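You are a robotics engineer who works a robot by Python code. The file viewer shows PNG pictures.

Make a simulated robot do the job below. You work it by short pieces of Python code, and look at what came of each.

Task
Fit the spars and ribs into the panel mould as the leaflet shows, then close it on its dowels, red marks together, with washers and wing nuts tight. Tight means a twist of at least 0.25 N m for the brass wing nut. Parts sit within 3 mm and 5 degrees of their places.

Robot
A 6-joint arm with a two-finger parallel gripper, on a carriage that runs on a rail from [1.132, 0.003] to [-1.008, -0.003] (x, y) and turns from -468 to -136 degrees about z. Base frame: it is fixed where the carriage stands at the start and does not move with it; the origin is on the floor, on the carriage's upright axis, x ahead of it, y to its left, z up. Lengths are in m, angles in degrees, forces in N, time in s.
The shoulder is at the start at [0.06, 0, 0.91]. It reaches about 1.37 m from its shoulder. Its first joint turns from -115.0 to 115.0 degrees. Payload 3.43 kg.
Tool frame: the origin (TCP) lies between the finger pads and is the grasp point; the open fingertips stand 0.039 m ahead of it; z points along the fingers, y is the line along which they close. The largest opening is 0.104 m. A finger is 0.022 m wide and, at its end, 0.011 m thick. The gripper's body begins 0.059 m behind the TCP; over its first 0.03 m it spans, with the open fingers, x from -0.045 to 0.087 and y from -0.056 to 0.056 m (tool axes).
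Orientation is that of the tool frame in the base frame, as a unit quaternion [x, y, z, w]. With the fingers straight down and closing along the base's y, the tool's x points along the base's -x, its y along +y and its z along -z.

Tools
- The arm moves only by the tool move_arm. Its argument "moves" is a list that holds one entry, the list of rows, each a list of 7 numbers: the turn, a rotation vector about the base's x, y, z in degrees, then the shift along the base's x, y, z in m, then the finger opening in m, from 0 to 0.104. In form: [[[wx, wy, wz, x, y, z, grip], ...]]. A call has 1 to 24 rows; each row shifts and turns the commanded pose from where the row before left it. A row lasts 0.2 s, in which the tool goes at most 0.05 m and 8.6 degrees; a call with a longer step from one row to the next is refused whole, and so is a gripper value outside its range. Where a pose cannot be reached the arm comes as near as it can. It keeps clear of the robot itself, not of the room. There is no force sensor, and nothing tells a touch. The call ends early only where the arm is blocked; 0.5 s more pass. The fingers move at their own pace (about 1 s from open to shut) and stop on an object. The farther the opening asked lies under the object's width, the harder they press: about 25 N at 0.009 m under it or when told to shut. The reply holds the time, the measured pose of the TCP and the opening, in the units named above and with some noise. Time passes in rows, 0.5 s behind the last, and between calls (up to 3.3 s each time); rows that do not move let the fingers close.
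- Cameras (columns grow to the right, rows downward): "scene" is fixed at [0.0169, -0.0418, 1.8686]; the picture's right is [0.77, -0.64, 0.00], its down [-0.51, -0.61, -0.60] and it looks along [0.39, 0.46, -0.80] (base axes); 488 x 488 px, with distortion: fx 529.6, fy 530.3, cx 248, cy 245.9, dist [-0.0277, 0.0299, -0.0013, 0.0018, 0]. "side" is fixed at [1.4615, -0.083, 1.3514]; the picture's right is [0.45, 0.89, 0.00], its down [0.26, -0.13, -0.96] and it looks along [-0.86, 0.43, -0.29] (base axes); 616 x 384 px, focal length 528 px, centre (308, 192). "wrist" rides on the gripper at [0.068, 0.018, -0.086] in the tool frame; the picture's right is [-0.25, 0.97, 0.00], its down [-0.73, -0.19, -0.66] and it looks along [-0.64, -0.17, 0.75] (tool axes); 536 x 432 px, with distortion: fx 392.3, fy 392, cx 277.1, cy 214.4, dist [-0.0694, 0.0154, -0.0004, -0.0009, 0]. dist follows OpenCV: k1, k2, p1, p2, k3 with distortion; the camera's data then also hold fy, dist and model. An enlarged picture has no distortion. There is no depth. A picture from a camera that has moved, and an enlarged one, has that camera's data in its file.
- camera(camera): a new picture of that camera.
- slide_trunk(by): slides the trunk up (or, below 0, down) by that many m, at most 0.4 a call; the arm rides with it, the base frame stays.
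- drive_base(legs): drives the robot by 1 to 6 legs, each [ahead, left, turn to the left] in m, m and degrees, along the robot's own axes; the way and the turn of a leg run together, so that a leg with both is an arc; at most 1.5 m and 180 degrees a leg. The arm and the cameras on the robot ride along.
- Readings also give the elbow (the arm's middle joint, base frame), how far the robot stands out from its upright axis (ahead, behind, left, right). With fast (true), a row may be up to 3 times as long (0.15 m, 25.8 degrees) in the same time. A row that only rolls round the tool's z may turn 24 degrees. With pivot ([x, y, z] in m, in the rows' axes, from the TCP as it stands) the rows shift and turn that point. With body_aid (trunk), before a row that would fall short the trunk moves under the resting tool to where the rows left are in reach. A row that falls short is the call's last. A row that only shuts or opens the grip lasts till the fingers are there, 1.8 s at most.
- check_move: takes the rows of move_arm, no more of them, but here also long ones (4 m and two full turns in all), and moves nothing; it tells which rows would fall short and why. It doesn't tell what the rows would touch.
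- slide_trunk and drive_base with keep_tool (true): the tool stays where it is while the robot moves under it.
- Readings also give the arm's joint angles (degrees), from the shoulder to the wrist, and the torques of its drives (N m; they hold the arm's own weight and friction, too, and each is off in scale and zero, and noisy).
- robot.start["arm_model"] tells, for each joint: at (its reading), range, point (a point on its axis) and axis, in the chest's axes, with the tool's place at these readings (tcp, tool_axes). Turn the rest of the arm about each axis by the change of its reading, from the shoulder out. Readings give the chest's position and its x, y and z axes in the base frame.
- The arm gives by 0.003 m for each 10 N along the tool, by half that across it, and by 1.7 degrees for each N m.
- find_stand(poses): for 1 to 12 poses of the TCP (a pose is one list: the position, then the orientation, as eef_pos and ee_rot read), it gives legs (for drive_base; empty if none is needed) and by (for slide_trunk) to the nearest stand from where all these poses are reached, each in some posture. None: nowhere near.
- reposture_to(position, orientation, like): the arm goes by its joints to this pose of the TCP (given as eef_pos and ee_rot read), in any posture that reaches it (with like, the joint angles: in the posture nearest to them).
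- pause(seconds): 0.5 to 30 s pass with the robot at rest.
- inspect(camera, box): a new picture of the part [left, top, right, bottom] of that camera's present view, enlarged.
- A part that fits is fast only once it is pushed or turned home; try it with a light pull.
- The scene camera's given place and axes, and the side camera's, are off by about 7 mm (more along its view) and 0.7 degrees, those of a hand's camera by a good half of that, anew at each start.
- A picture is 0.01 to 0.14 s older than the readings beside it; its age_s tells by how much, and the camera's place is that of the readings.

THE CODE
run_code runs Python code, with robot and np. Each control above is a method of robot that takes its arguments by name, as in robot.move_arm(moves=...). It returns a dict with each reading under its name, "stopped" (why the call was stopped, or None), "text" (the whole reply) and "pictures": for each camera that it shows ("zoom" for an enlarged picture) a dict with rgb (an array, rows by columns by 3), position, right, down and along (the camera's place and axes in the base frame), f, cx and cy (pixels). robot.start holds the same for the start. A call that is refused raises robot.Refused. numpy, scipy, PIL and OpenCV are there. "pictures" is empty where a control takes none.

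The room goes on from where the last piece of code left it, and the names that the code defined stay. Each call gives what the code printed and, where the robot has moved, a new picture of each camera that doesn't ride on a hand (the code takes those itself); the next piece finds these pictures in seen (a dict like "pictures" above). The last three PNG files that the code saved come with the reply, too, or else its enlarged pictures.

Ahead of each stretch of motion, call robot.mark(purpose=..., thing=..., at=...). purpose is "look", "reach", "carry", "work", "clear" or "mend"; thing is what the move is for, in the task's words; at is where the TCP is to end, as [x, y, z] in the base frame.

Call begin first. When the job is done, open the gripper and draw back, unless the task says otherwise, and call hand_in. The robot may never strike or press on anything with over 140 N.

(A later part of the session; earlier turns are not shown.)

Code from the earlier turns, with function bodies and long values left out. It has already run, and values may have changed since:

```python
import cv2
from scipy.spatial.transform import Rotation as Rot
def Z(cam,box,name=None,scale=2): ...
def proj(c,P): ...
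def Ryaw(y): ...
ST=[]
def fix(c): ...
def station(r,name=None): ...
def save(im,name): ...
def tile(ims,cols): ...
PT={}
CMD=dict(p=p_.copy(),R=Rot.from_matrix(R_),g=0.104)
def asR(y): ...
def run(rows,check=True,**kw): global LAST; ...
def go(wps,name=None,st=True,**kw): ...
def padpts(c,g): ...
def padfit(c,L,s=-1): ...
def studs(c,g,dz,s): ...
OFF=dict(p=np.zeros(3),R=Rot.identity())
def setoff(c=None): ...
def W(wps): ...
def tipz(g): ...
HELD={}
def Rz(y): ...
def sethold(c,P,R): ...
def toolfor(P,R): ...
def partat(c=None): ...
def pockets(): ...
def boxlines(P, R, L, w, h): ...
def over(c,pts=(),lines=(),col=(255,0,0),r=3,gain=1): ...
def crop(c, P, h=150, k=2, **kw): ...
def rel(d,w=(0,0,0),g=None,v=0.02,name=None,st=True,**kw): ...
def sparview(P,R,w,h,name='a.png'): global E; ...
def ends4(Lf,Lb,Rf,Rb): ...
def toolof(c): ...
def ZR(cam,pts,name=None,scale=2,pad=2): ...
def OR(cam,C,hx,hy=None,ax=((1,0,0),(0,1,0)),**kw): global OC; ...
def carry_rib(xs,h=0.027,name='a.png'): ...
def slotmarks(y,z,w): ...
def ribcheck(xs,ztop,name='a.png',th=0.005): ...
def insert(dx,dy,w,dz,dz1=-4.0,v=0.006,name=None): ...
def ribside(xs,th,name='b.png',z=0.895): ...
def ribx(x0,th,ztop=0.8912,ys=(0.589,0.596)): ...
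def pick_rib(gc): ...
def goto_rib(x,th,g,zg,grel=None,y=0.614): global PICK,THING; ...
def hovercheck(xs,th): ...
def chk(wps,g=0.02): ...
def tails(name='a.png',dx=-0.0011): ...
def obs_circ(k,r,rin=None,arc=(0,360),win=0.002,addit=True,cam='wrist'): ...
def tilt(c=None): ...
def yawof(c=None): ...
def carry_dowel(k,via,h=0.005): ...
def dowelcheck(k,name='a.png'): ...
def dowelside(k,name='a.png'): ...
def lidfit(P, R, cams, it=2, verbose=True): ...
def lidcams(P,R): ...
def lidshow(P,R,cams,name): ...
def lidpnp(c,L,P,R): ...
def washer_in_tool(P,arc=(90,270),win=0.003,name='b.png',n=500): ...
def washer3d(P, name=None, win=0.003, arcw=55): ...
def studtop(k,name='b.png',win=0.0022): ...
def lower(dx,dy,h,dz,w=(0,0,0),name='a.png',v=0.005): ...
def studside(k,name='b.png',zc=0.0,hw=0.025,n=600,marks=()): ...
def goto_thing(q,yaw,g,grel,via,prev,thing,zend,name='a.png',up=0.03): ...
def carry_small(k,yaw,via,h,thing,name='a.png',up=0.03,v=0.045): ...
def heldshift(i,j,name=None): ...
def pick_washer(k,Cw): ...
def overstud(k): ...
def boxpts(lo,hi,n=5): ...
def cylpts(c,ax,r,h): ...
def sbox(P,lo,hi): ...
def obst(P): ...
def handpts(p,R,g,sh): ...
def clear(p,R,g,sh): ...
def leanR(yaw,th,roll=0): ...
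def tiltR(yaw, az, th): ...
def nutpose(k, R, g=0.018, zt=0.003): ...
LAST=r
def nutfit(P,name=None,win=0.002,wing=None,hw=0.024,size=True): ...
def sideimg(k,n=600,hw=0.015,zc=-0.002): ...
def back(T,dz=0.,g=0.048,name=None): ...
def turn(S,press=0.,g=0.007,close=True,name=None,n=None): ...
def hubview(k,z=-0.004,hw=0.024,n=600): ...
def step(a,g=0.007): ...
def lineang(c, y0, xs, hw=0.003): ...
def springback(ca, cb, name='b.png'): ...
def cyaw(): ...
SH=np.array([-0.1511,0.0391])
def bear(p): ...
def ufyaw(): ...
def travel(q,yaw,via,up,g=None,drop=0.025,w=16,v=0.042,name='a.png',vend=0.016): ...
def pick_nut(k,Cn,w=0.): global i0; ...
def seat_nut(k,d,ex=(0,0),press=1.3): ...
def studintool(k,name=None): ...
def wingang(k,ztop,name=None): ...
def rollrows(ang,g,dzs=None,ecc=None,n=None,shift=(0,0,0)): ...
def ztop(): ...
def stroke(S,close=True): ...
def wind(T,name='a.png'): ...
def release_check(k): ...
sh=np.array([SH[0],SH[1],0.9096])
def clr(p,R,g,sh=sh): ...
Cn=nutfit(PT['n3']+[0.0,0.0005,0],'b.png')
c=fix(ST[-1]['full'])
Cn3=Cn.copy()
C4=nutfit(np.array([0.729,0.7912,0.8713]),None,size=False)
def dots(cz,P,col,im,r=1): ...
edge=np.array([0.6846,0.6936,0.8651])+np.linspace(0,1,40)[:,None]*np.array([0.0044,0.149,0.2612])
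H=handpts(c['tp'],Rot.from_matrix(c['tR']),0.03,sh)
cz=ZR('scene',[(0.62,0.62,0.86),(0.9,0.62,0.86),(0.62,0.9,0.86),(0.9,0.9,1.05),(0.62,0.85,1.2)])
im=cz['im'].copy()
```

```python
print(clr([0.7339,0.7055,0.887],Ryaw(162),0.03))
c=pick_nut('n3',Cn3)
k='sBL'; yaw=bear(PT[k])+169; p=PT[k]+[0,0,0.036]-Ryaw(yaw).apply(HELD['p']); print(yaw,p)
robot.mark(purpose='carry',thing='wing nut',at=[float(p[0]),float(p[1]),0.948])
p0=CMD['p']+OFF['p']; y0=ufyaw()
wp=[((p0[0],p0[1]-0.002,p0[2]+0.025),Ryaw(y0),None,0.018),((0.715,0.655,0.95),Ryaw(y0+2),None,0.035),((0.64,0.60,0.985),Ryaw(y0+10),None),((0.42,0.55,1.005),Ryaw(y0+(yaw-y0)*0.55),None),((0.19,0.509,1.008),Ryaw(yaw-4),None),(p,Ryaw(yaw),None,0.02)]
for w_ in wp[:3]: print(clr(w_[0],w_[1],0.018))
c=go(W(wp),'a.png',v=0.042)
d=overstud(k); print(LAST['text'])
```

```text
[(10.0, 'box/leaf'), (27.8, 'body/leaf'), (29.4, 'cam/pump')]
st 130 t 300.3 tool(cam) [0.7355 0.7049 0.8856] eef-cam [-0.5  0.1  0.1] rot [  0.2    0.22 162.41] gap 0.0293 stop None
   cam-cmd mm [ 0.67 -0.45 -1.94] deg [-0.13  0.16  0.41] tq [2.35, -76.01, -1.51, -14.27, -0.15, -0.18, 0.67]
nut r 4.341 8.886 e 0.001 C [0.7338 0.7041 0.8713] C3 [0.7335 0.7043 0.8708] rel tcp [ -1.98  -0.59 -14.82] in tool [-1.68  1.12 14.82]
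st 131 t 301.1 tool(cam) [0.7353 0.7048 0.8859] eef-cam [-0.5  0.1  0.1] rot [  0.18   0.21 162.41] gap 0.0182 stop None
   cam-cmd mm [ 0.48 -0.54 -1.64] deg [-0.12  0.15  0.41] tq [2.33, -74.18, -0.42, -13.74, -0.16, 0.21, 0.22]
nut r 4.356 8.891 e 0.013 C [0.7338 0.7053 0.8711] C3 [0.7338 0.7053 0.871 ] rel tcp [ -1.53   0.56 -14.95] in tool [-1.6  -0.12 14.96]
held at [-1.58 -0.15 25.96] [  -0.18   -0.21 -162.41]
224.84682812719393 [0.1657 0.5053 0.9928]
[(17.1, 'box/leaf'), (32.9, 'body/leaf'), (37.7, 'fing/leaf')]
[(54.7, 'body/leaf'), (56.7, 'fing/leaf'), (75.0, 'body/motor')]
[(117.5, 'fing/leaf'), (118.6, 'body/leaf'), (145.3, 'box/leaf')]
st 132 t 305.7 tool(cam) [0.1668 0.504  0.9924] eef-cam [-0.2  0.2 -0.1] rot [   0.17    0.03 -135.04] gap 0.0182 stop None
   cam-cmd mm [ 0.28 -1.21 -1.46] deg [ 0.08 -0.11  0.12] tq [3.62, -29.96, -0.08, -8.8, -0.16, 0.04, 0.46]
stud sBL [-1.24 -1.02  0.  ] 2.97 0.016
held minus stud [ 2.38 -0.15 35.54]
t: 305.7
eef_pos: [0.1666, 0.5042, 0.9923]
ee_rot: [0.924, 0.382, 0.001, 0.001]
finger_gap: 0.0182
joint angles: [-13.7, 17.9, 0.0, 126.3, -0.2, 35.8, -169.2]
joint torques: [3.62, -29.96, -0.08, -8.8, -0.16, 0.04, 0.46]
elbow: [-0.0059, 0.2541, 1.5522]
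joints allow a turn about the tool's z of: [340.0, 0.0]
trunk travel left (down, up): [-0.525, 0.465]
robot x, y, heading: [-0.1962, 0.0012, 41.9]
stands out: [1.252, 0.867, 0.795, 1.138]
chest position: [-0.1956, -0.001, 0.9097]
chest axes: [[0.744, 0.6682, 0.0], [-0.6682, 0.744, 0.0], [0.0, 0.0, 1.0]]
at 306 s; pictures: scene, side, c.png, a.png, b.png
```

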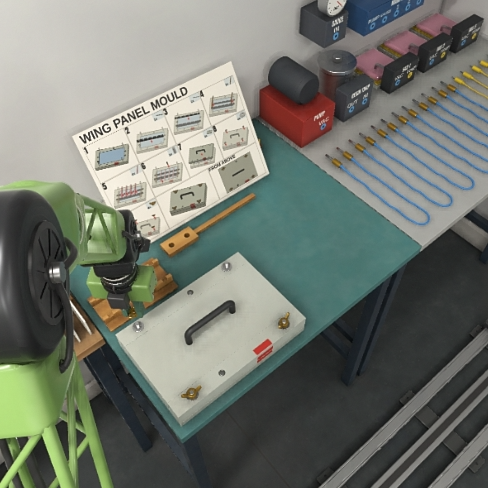

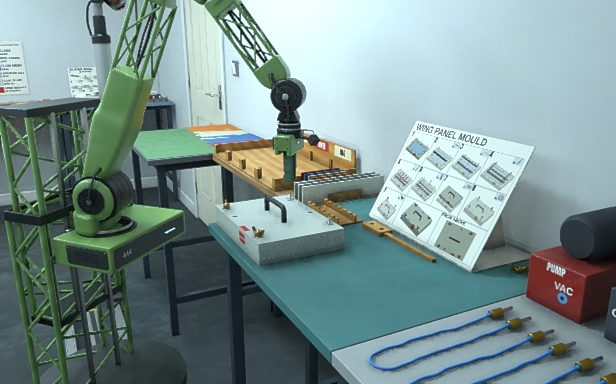

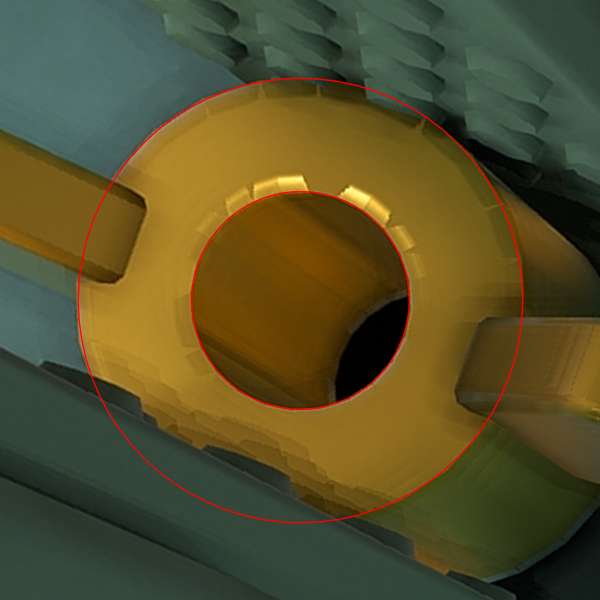

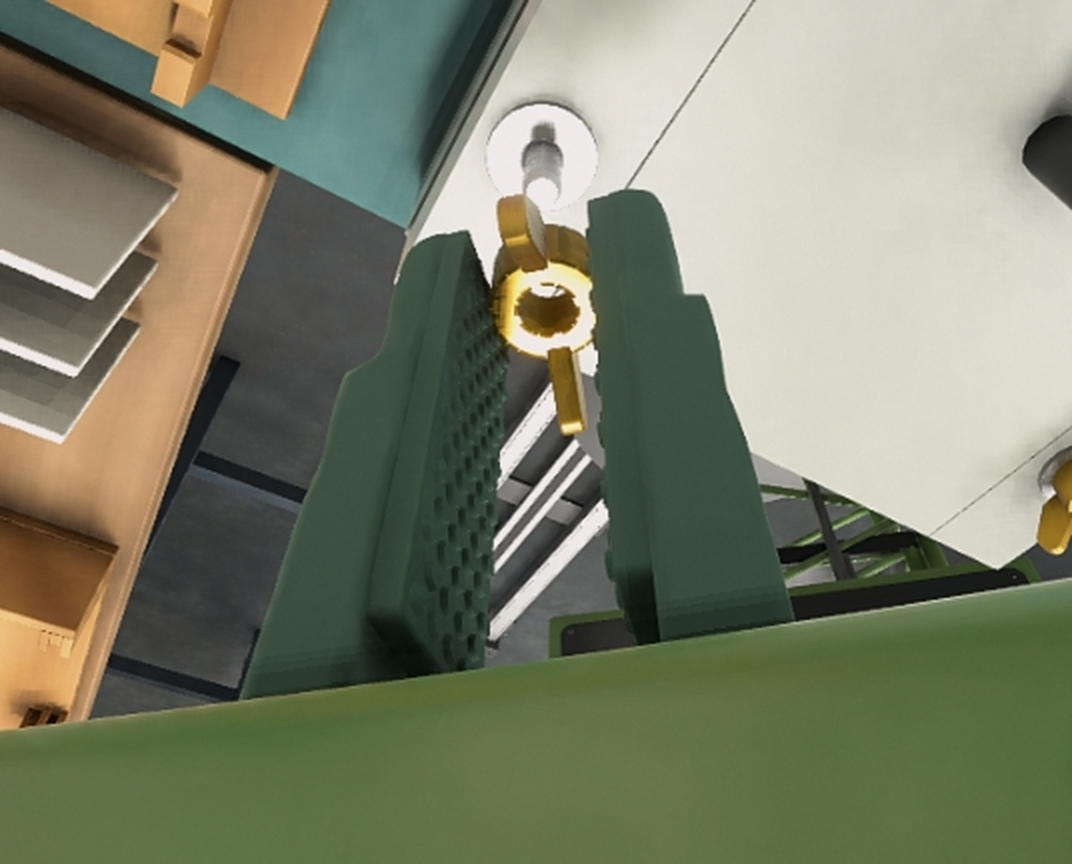

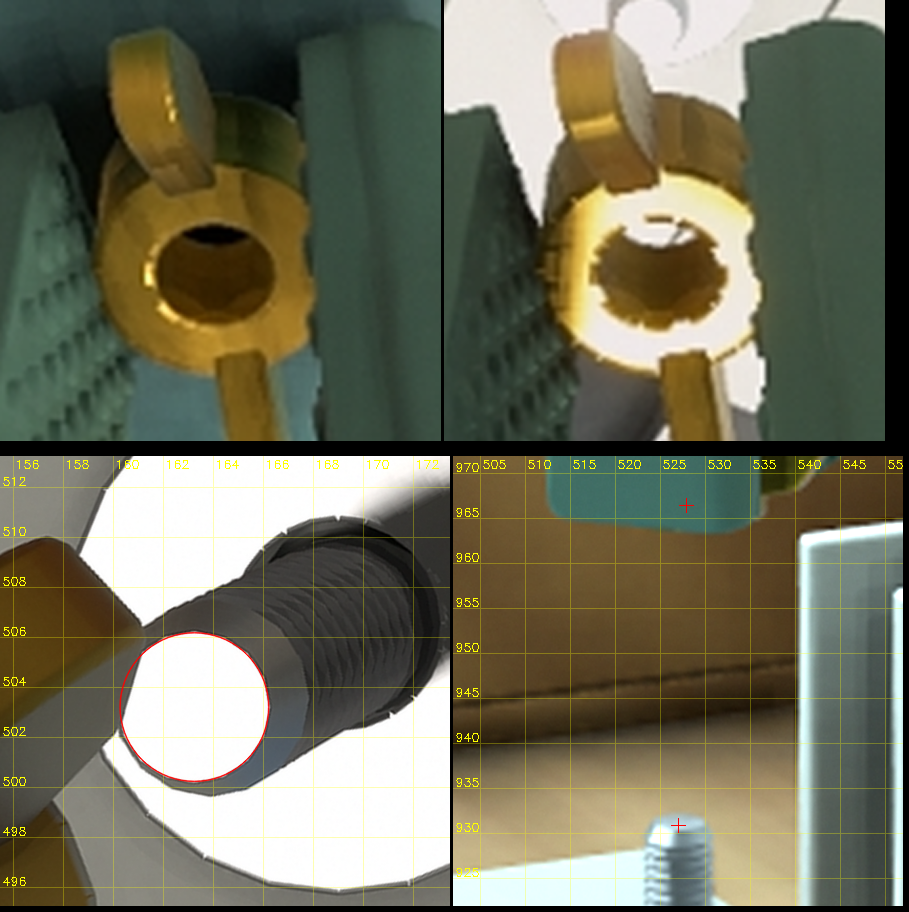

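```python
c=seat_nut('sBL',d,(0.45,0.25),press=1.0)
A=sideimg('sBL',zc=-0.004); save(tile([A,hubview('sBL',0.001)],2),'b.png')
t=studintool('sBL'); print(wingang('sBL',0.9319,'c.png')[:2])
```

```text
st 133 t 307.5 tool(cam) [0.1655 0.5042 0.9474] eef-cam [-0.4 -0.2  0.7] rot [   0.17   -0.09 -134.99] gap 0.0182 stop None
   cam-cmd mm [ 0.91 -1.46  0.14] deg [-0.02 -0.15  0.16] tq [1.5, -30.12, -1.82, -7.3, 0.37, 0.46, 0.19]
nut bottom rel stud [-0.15 -1.06 -9.4 ] z offset before -1.46
stud sBL [-0.35 -1.24  0.  ] 2.99 0.011
stud in tool by z [-1.84 -0.14 16.55] by size [-1.62 -0.08 16.19] r 2.985
stud sBL [-0.35 -1.24  0.  ] 2.99 0.011
   wing dir 43.5 offset -1.5 fill 0.75
(np.float64(43.5), np.float64(-1.5086158336357585))
at 308 s; pictures: scene, side, a.png, b.png, c.png
```

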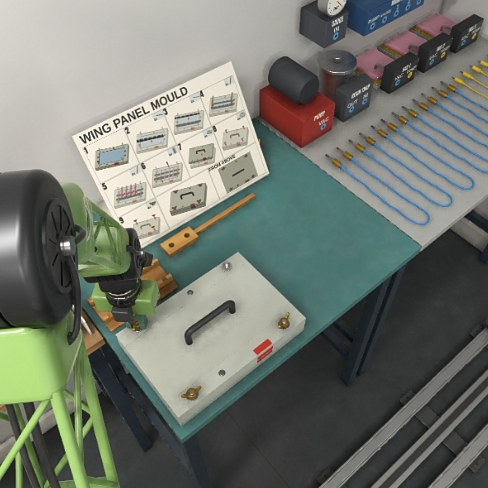

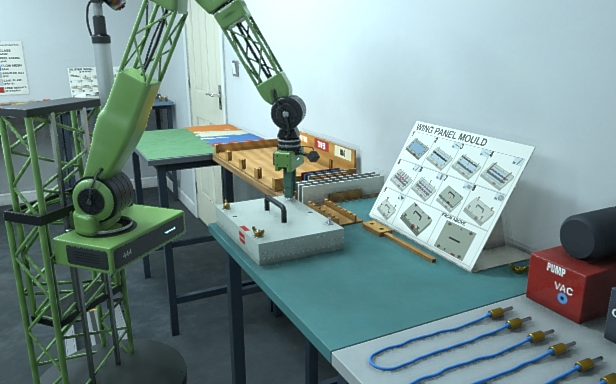

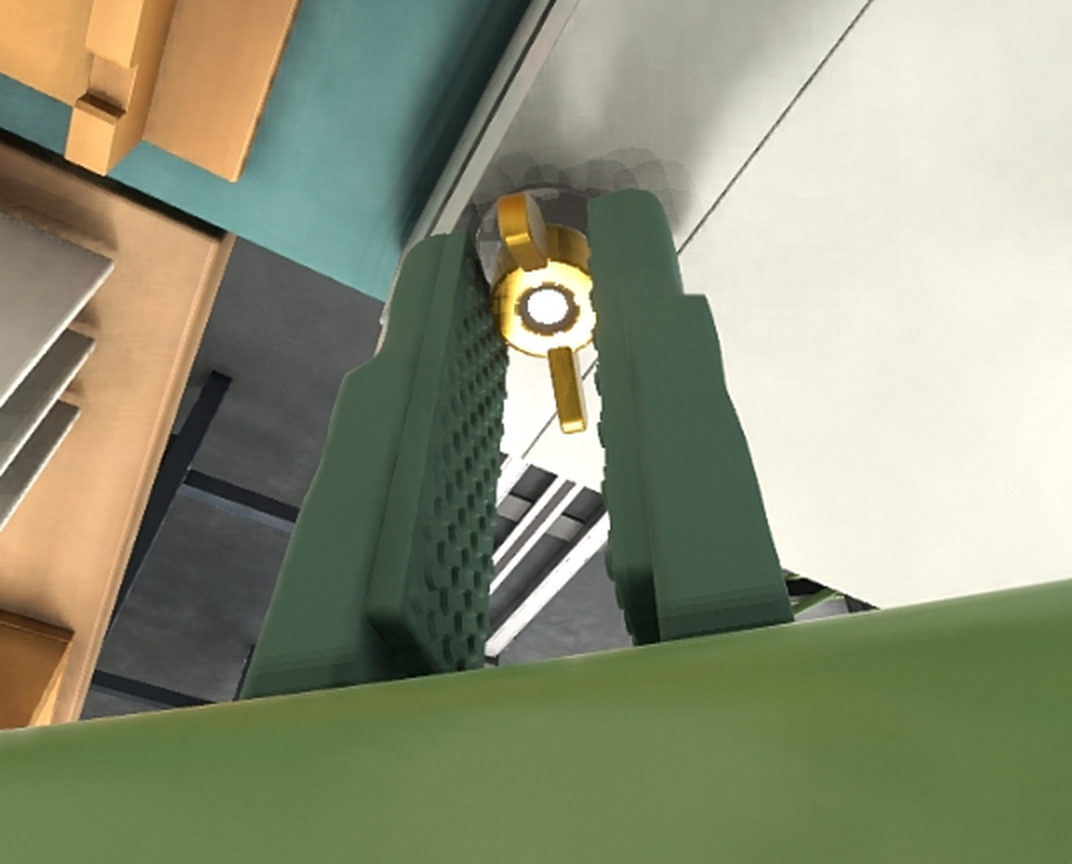

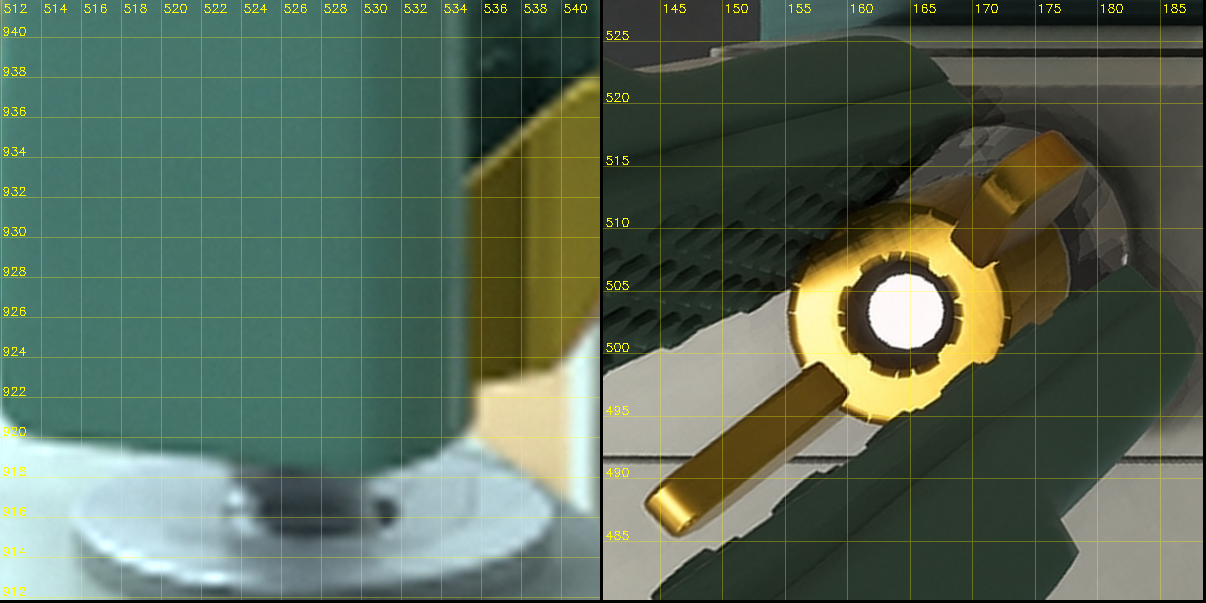

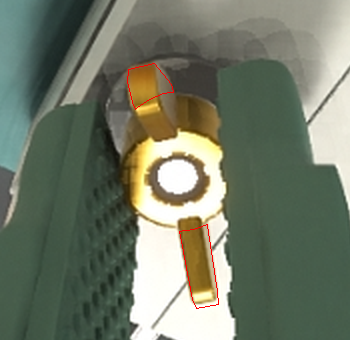

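```python
k='sBL'; N=dict(k=k,tot=0.,th=43.5,off=-1.5,t=t,pics=[A])
robot.mark(purpose='work',thing='wing nut',at=[0.1645,0.504,0.943])
ecc=np.array([-0.00165,0.]); r=run(rollrows(-339,0.007,[-0.8]+[-1.15/14]*14,ecc)); c=station(r,'c.png'); print(((c['tp']-CMD['p'])*1000).round(2),r['joint torques'],r['joint angles'],r['finger_gap'])
N['S']=339; N['ecc']=ecc*1.3
wind(340); save(tile(N['pics'][-2:]+[N['o']],3),'b.png')
```

```text
st 134 t 312.0 tool(cam) [0.1642 0.5046 0.9455] eef-cam [0.7 0.2 0. ] rot [  -0.11   -0.12 -113.72] gap 0.0182 stop None
[ 0.11 -1.32  0.08] [2.81, -29.68, -0.65, -5.32, 0.7, -0.07, 0.45] [-14.0, 21.3, 0.0, 128.8, -0.3, 30.1, 169.9] 0.0182
st 135 t 316.9 tool(cam) [0.163  0.5038 0.9451] eef-cam [ 0.  -0.3 -0.2] rot [  -0.     -0.33 -133.64] gap 0.048 stop None
stud sBL [-0.09 -1.1   0.  ] 2.97 0.013
stud in tool by z [ 0.48  1.41 14.21] by size [ 0.22  1.34 14.63] r 2.962
stud sBL [-0.09 -1.1   0.  ] 2.97 0.013
   wing dir 66.5 offset 20.1 fill 0.87
   turned 337.0 total 337.0 offset 20.1 j6 -170.0
at 317 s; pictures: scene, side, c.png, a.png, b.png
```

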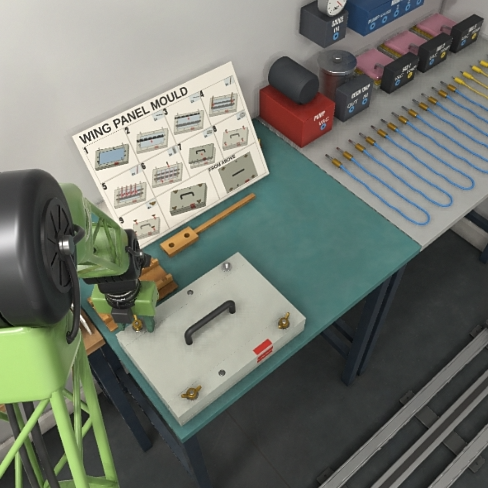

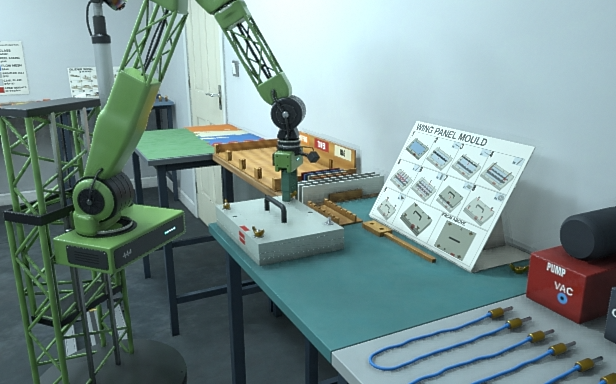

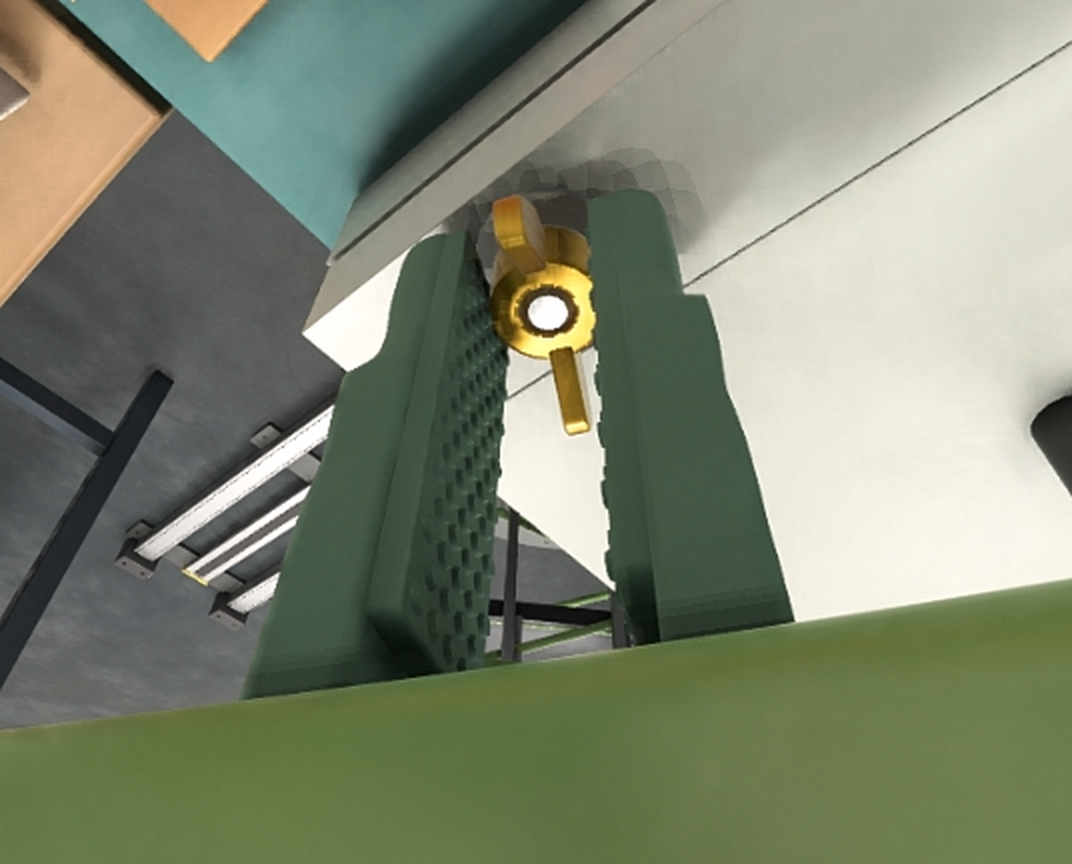

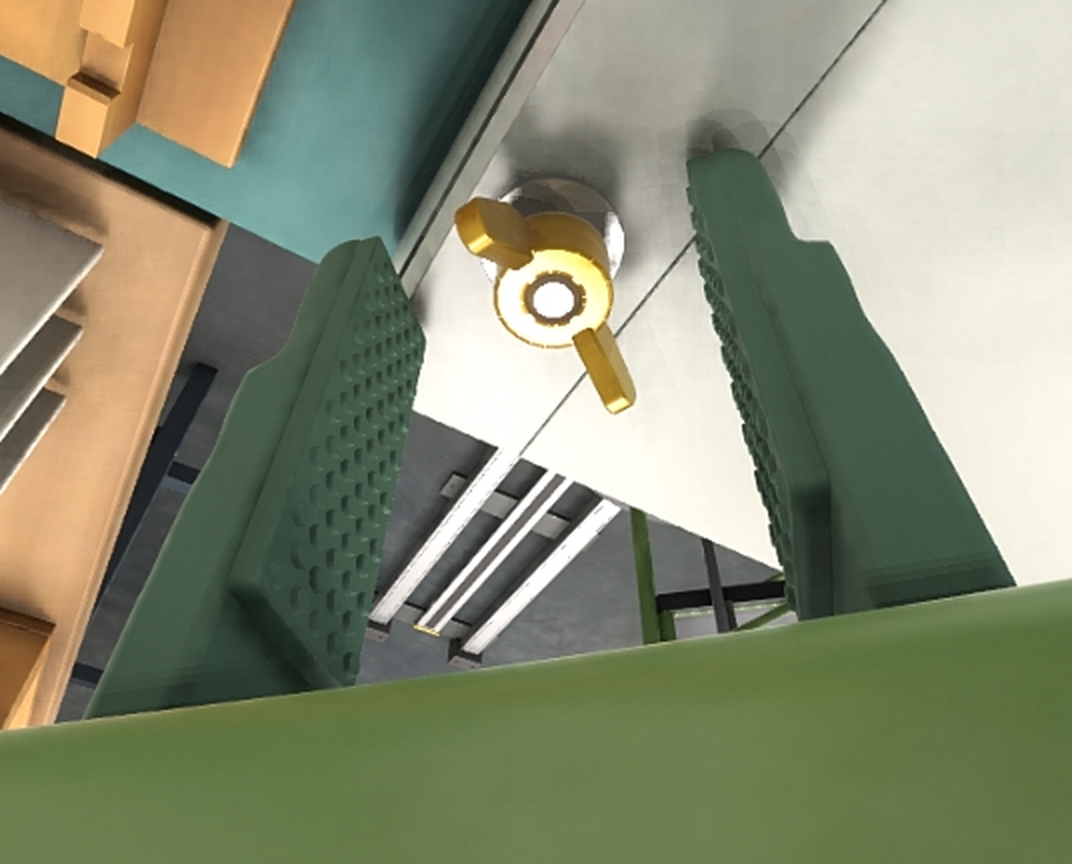

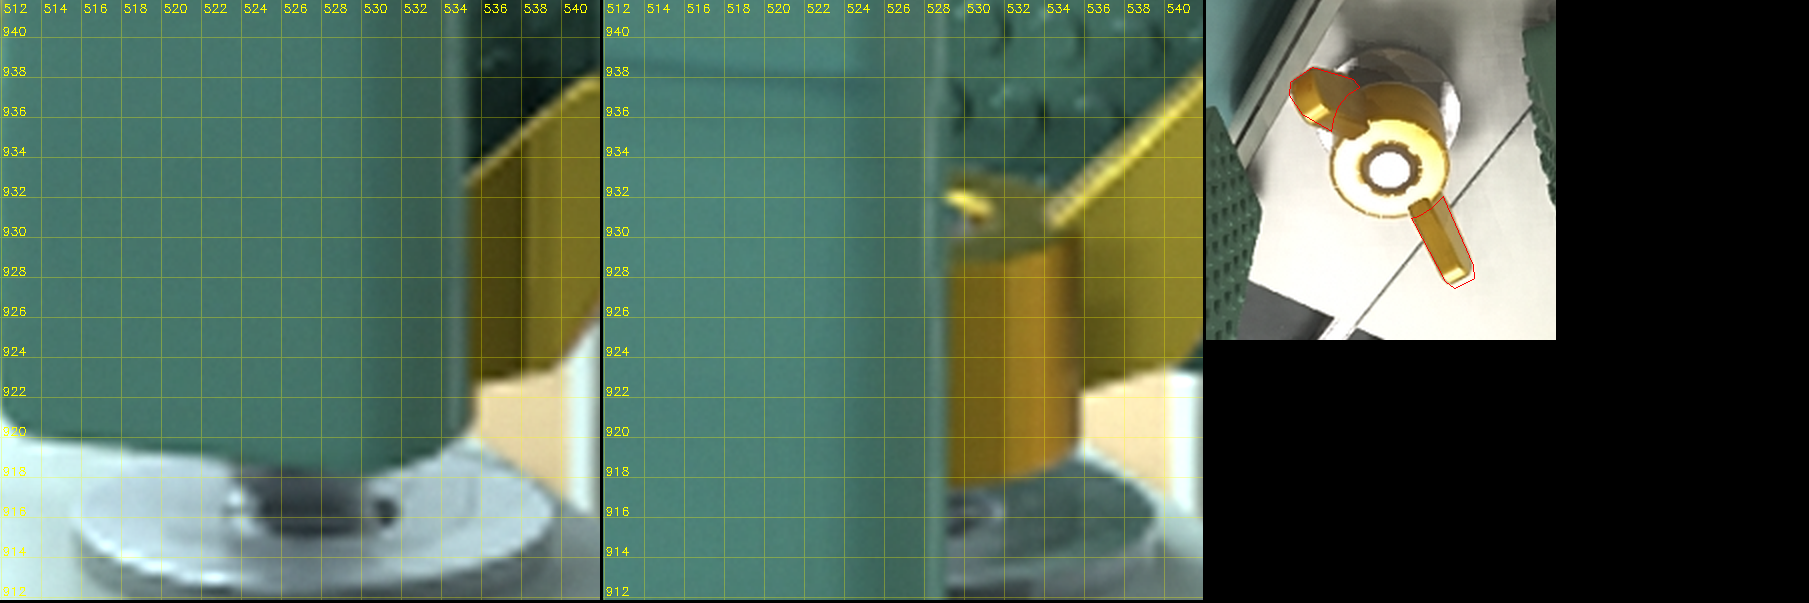

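```python
def stroke(S,close=True):
    t=N['t'].copy(); c=fix(ST[-1]['full']); h=t[2]+(0.9309-ztop())*1000; pre=[]
    if abs(t[1])>0.7 or abs(t[0])>1.0 or h<15.2:
        s=c['tR']@np.array([t[0],t[1],0])*0.85+[0,0,np.clip(16.6-h,-1,2)]; pre=[[0.,0.,0.]+[float(round(x/1000,4)) for x in s]+[0.048]]; t[:2]=0; print('   pre',s.round(2))
    ecc=np.array([t[0],0])/1000 if abs(t[0])>0.4 else None
    r=run(pre+[[0.]*6+[0.007]]+rollrows(-S,0.007,-1.25*S/360,ecc)); c=station(r)
    lag=(Rot.from_matrix(c['tR'])*CMD['R'].inv()).as_rotvec(degrees=True)[2]
    print('   turn cam-cmd',((c['tp']-CMD['p'])*1000).round(2),'lag %.2f'%lag,r['joint angles'][-1],r['joint torques'],'gap',r['finger_gap'])
    N['S']=S+max(0,N['off']-30); N['ecc']=ecc; return c
stroke(340); wind(340); assert -31<N['off']<47
stroke(340); wind(236)
save(tile(N['pics'][-3:],3),'b.png'); save(N['o'],'c.png')
```

```text
pre [ 1.05 -0.59  2.  ]
st 136 t 322.0 tool(cam) [0.1645 0.5028 0.9461] eef-cam [-0.5 -0.   1. ] rot [   0.04    0.13 -113.9 ] gap 0.0169 stop None
   turn cam-cmd [-0.03 -1.12 -1.08] lag 0.25 169.6 [2.41, -31.3, -1.08, -6.92, -0.09, 0.34, 0.1] gap 0.0169
st 137 t 327.0 tool(cam) [0.1643 0.5037 0.9447] eef-cam [ 0.1 -0.9 -0.5] rot [   0.04    0.06 -133.63] gap 0.0482 stop None
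stud sBL [-0.85 -1.36  0.  ] 2.98 0.014
stud in tool by z [-1.07  0.08 13.85] by size [-1.15  0.06 13.99] r 2.971
stud sBL [-0.85 -1.36  0.  ] 2.98 0.014
   wing dir 88.5 offset 42.1 fill 0.90
   turned 338.0 total 675.0 offset 42.1 j6 -170.6
   pre [-0.61 -0.73  1.34]
st 138 t 332.4 tool(cam) [0.1637 0.5031 0.944 ] eef-cam [-0.3 -0.1  0.3] rot [  -0.15   -0.09 -114.02] gap 0.017 stop None
   turn cam-cmd [-0.26 -0.16 -3.45] lag 0.13 169.8 [4.26, -32.91, -0.46, -8.96, 0.0, -0.92, 0.47] gap 0.017
st 139 t 336.2 tool(cam) [0.1632 0.5033 0.9464] eef-cam [-0.4  0.8 -0.2] rot [ -0.3    0.04 122.25] gap 0.0483 stop None
stud sBL [-0.91 -0.32  0.  ] 2.96 0.009
stud in tool by z [-0.43 -0.6  15.56] by size [-0.74 -0.7  16.08] r 2.96
stud sBL [-0.91 -0.32  0.  ] 2.96 0.008
   wing dir 91.0 offset -31.3 fill 0.92
   turned 357.5 total 1032.5 offset -31.3 j6 -66.0
at 336 s; pictures: scene, side, a.png, b.png, c.png
```

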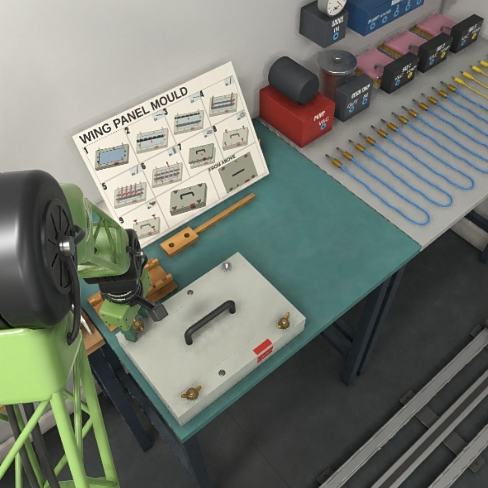

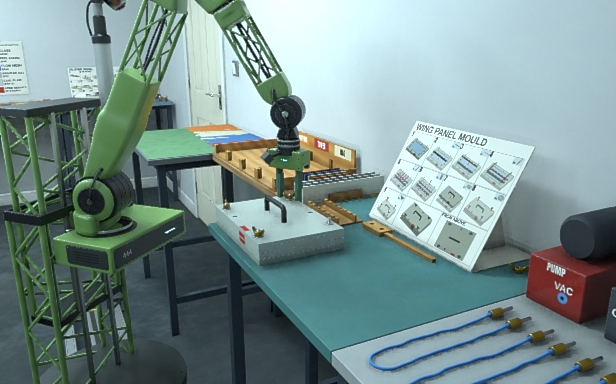

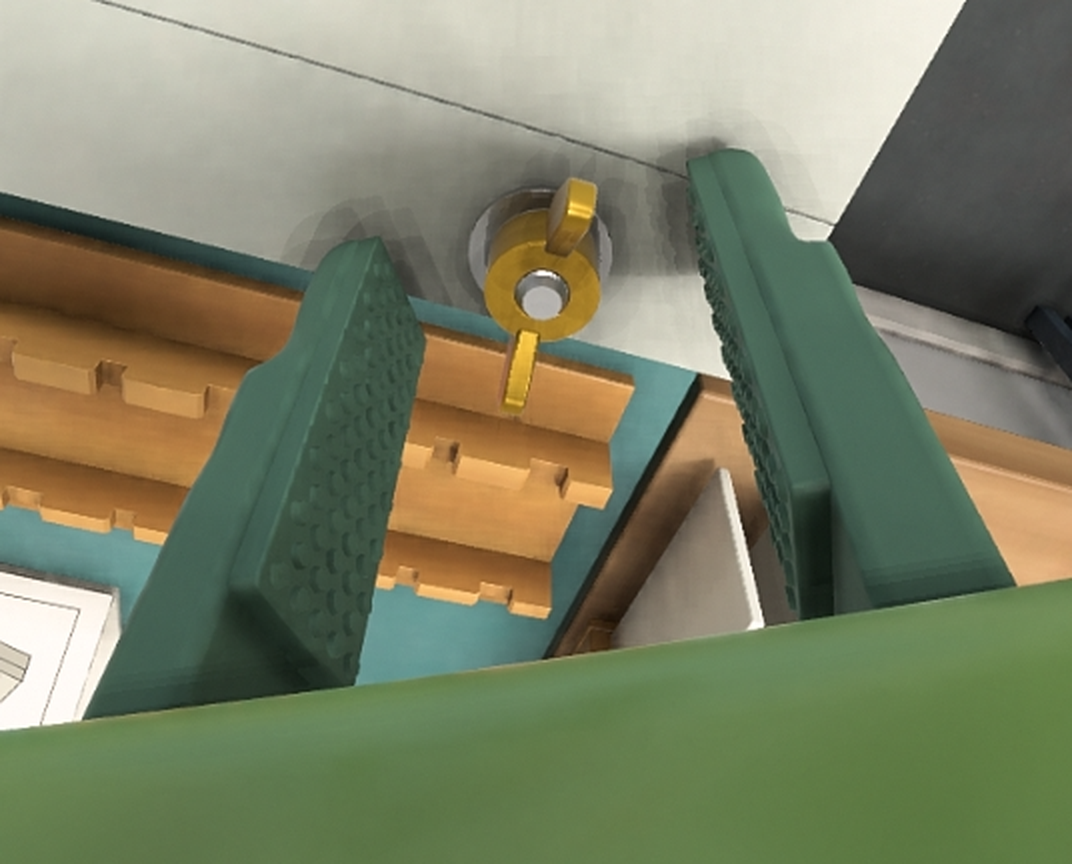

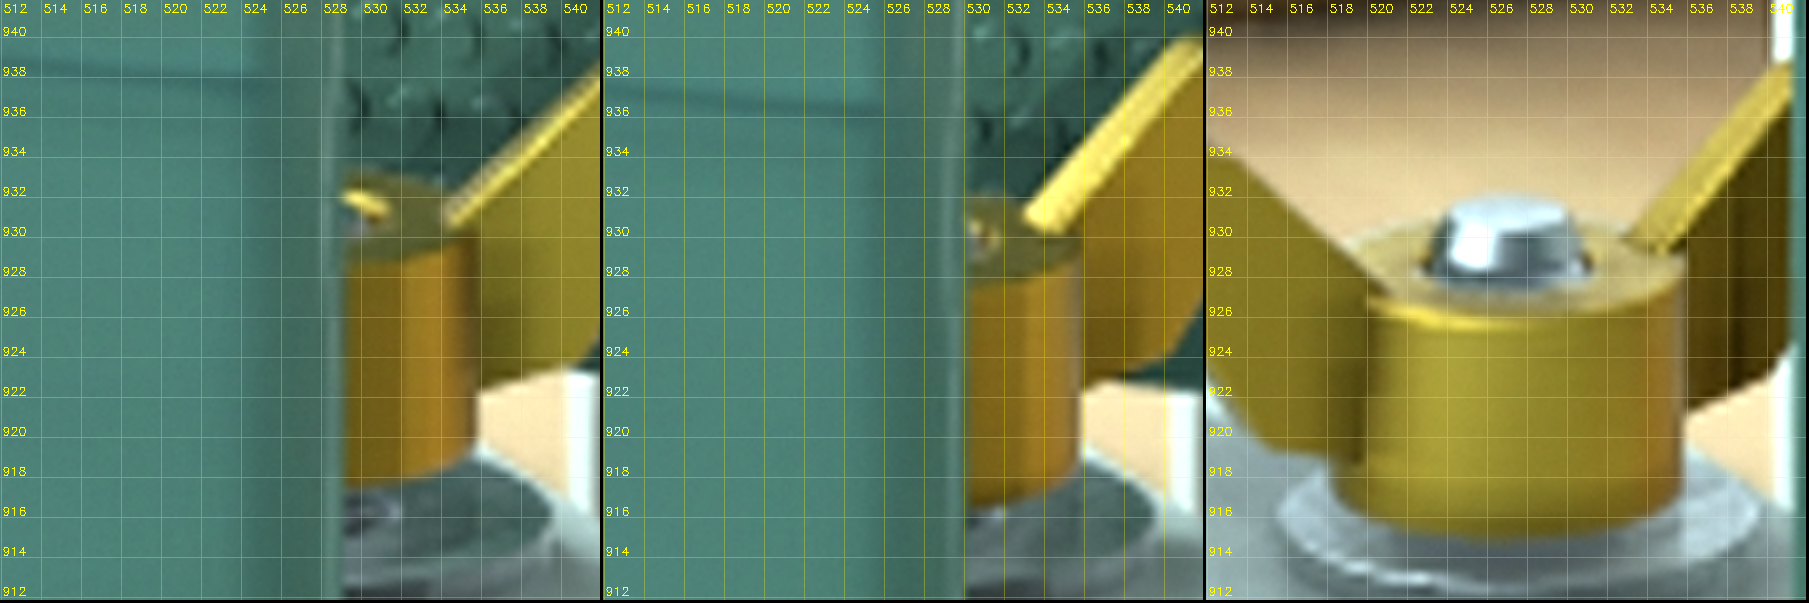

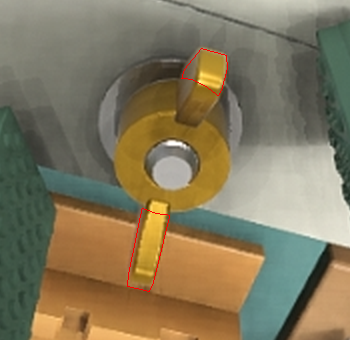

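```python
stroke(236); wind(300); assert 20<N['off']<47
save(tile(N['pics'][-2:]+[N['o']],3),'c.png')
S=1438-N['tot']-max(0,N['off']-30); print('S',S)
stroke(S); WV=[Z('wrist',[190,80,360,220])['im'][::2,::2]]
save(tile([WV[-1],sideimg(k,zc=-0.004)],2),'b.png')
```

```text
st 140 t 339.9 tool(cam) [0.1639 0.5033 0.9458] eef-cam [-0.   0.2 -0.4] rot [   0.07   -0.32 -113.56] gap 0.017 stop None
   turn cam-cmd [ 0.05 -0.98 -1.72] lag 0.59 170.1 [0.48, -31.05, -2.23, -6.24, 0.13, -0.1, 0.31] gap 0.017
st 141 t 344.4 tool(cam) [0.1634 0.504  0.9451] eef-cam [-0.9  0.1  0.3] rot [   0.03   -0.02 -173.71] gap 0.0482 stop None
stud sBL [-0.75 -0.43  0.  ] 2.98 0.01
stud in tool by z [ 0.3   0.22 14.22] by size [ 0.35  0.24 14.12] r 2.978
stud sBL [-0.75 -0.43  0.  ] 2.98 0.01
   wing dir 44.0 offset 37.7 fill 0.96
   turned 227.0 total 1259.5 offset 37.7 j6 -130.4
S 170.79139968397004
st 142 t 347.4 tool(cam) [0.1645 0.5042 0.9439] eef-cam [0.1 0.9 0.7] rot [ 0.2  -0.1  15.51] gap 0.0166 stop None
   turn cam-cmd [ 0.87  0.36 -2.24] lag 0.46 40.2 [-0.06, -34.33, -1.04, -5.82, 0.48, 0.8, 0.71] gap 0.0166
at 347 s; pictures: scene, side, a.png, c.png, b.png
```

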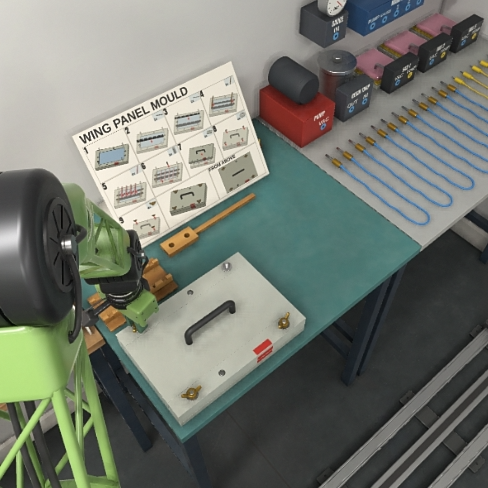

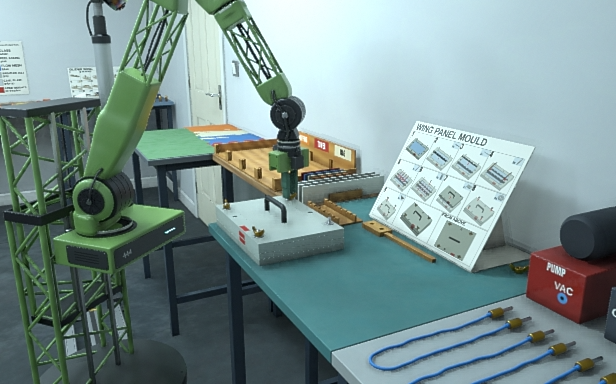

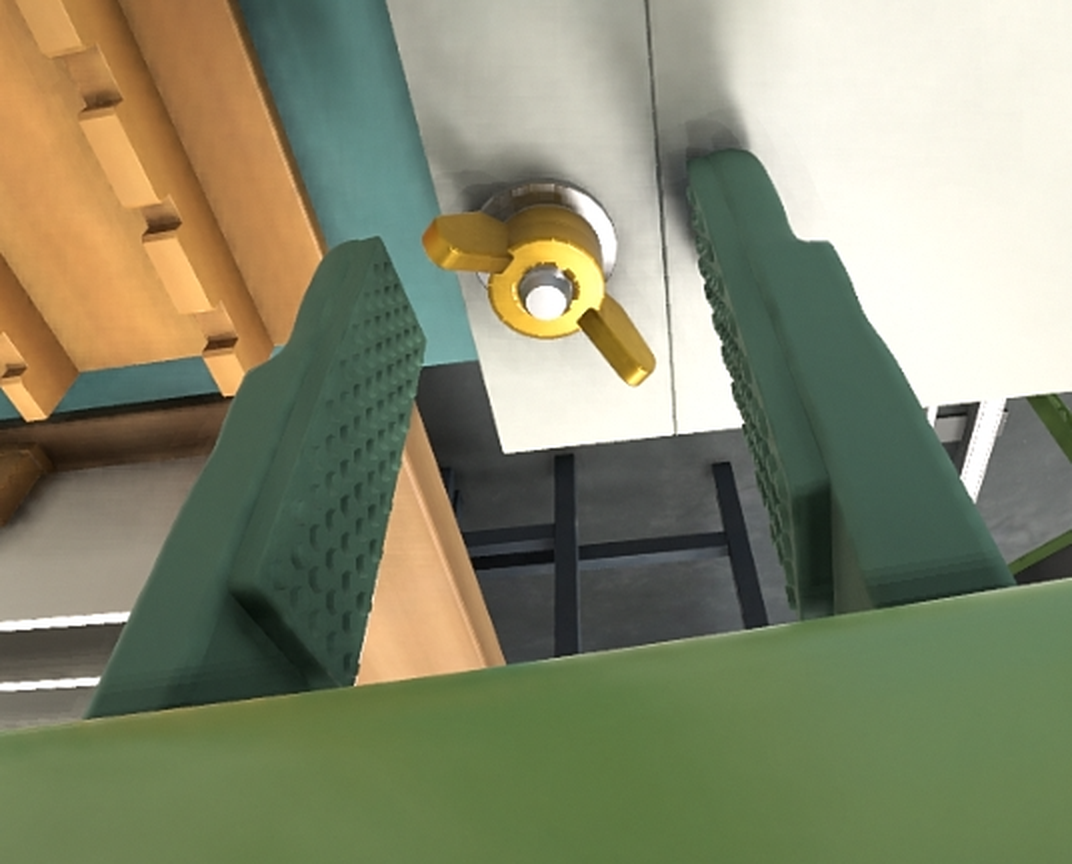

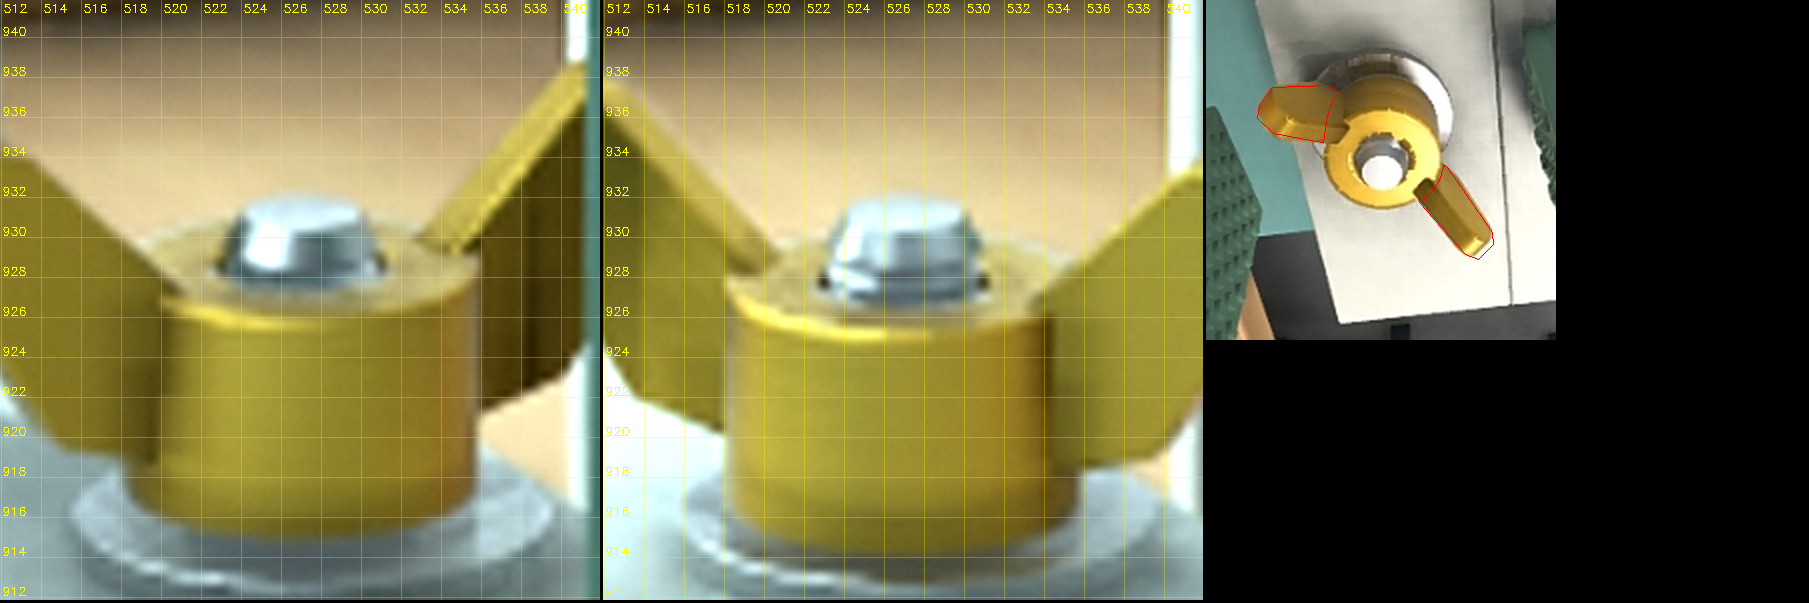

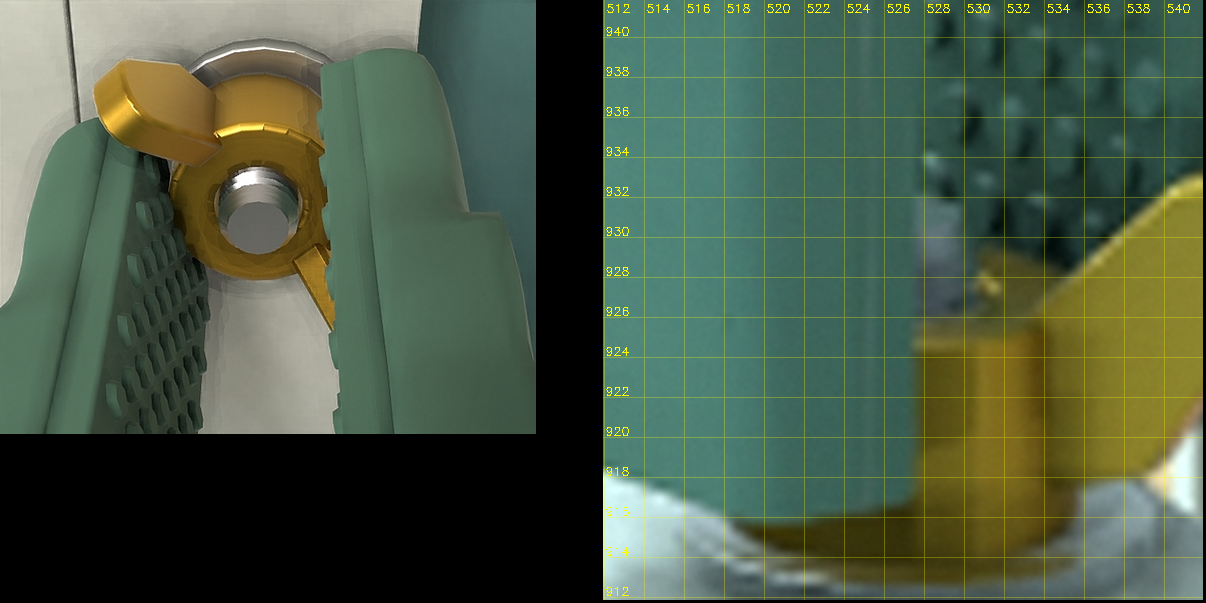

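```python
g0=LAST['finger_gap']
for a in (16,10,8,8):
    l,t,g=step(a)
    if l>1.12: break
save(tile(WV,3),'b.png')
```

```text
st 143 t 348.1 tool(cam) [0.164  0.5037 0.9449] eef-cam [ 0.1  1.3 -0.2] rot [-0.16 -0.36 -0.02] gap 0.0173 stop None
   step 16 lag 0.93 1.07 j6 56.5 tq6 0.52 gap 0.0173
st 144 t 348.8 tool(cam) [0.164  0.5028 0.9451] eef-cam [-0.4  0.8 -0.3] rot [-0.14 -0.2  -9.78] gap 0.0174 stop None
   step 10 lag 1.17 1.08 j6 66.2 tq6 0.96 gap 0.0174
at 349 s; pictures: scene, side, b.png
```

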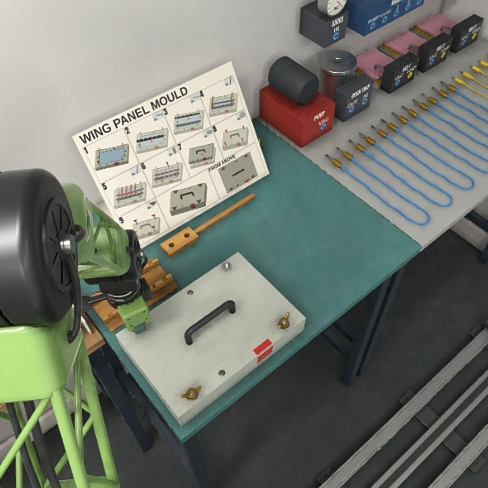

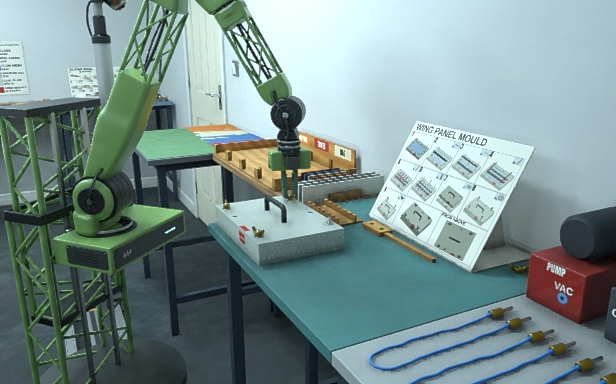

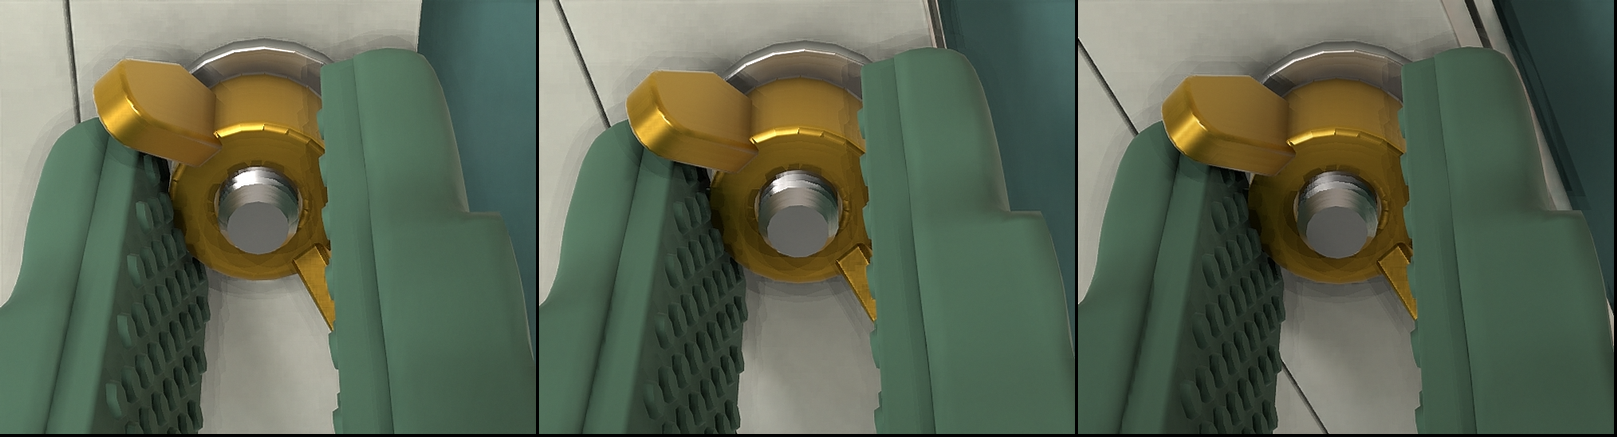

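```python
step(6); print(release_check('sBL'))
```

```text
st 145 t 349.3 tool(cam) [0.1638 0.503  0.9447] eef-cam [-0.2  0.6  0.1] rot [ -0.15  -0.03 -15.74] gap 0.018 stop None
   step 6 lag 1.21 1.21 j6 72.0 tq6 0.93 gap 0.018
st 146 t 349.8 tool(cam) [0.1635 0.5045 0.9435] eef-cam [ 0.8  1.  -0. ] rot [ -0.19  -0.11 -16.27] gap 0.0295 stop None
   cam-cmd mm [-0.18  0.62 -2.68] deg [-0.2  -0.08  0.68] tq [5.46, -30.39, -1.16, -6.28, 0.21, 0.09, 0.26]
spring-back: cam 0.54 eef 0.47 j6 0.60 tq 0.93 0.26
stud sBL [-0.29 -0.54  0.  ] 2.96 0.014
   wing dir 15.0 offset 31.3 fill 0.94
(np.float64(15.0), np.float64(31.273752151324274))
at 350 s; pictures: scene, side, a.png, b.png, c.png
```

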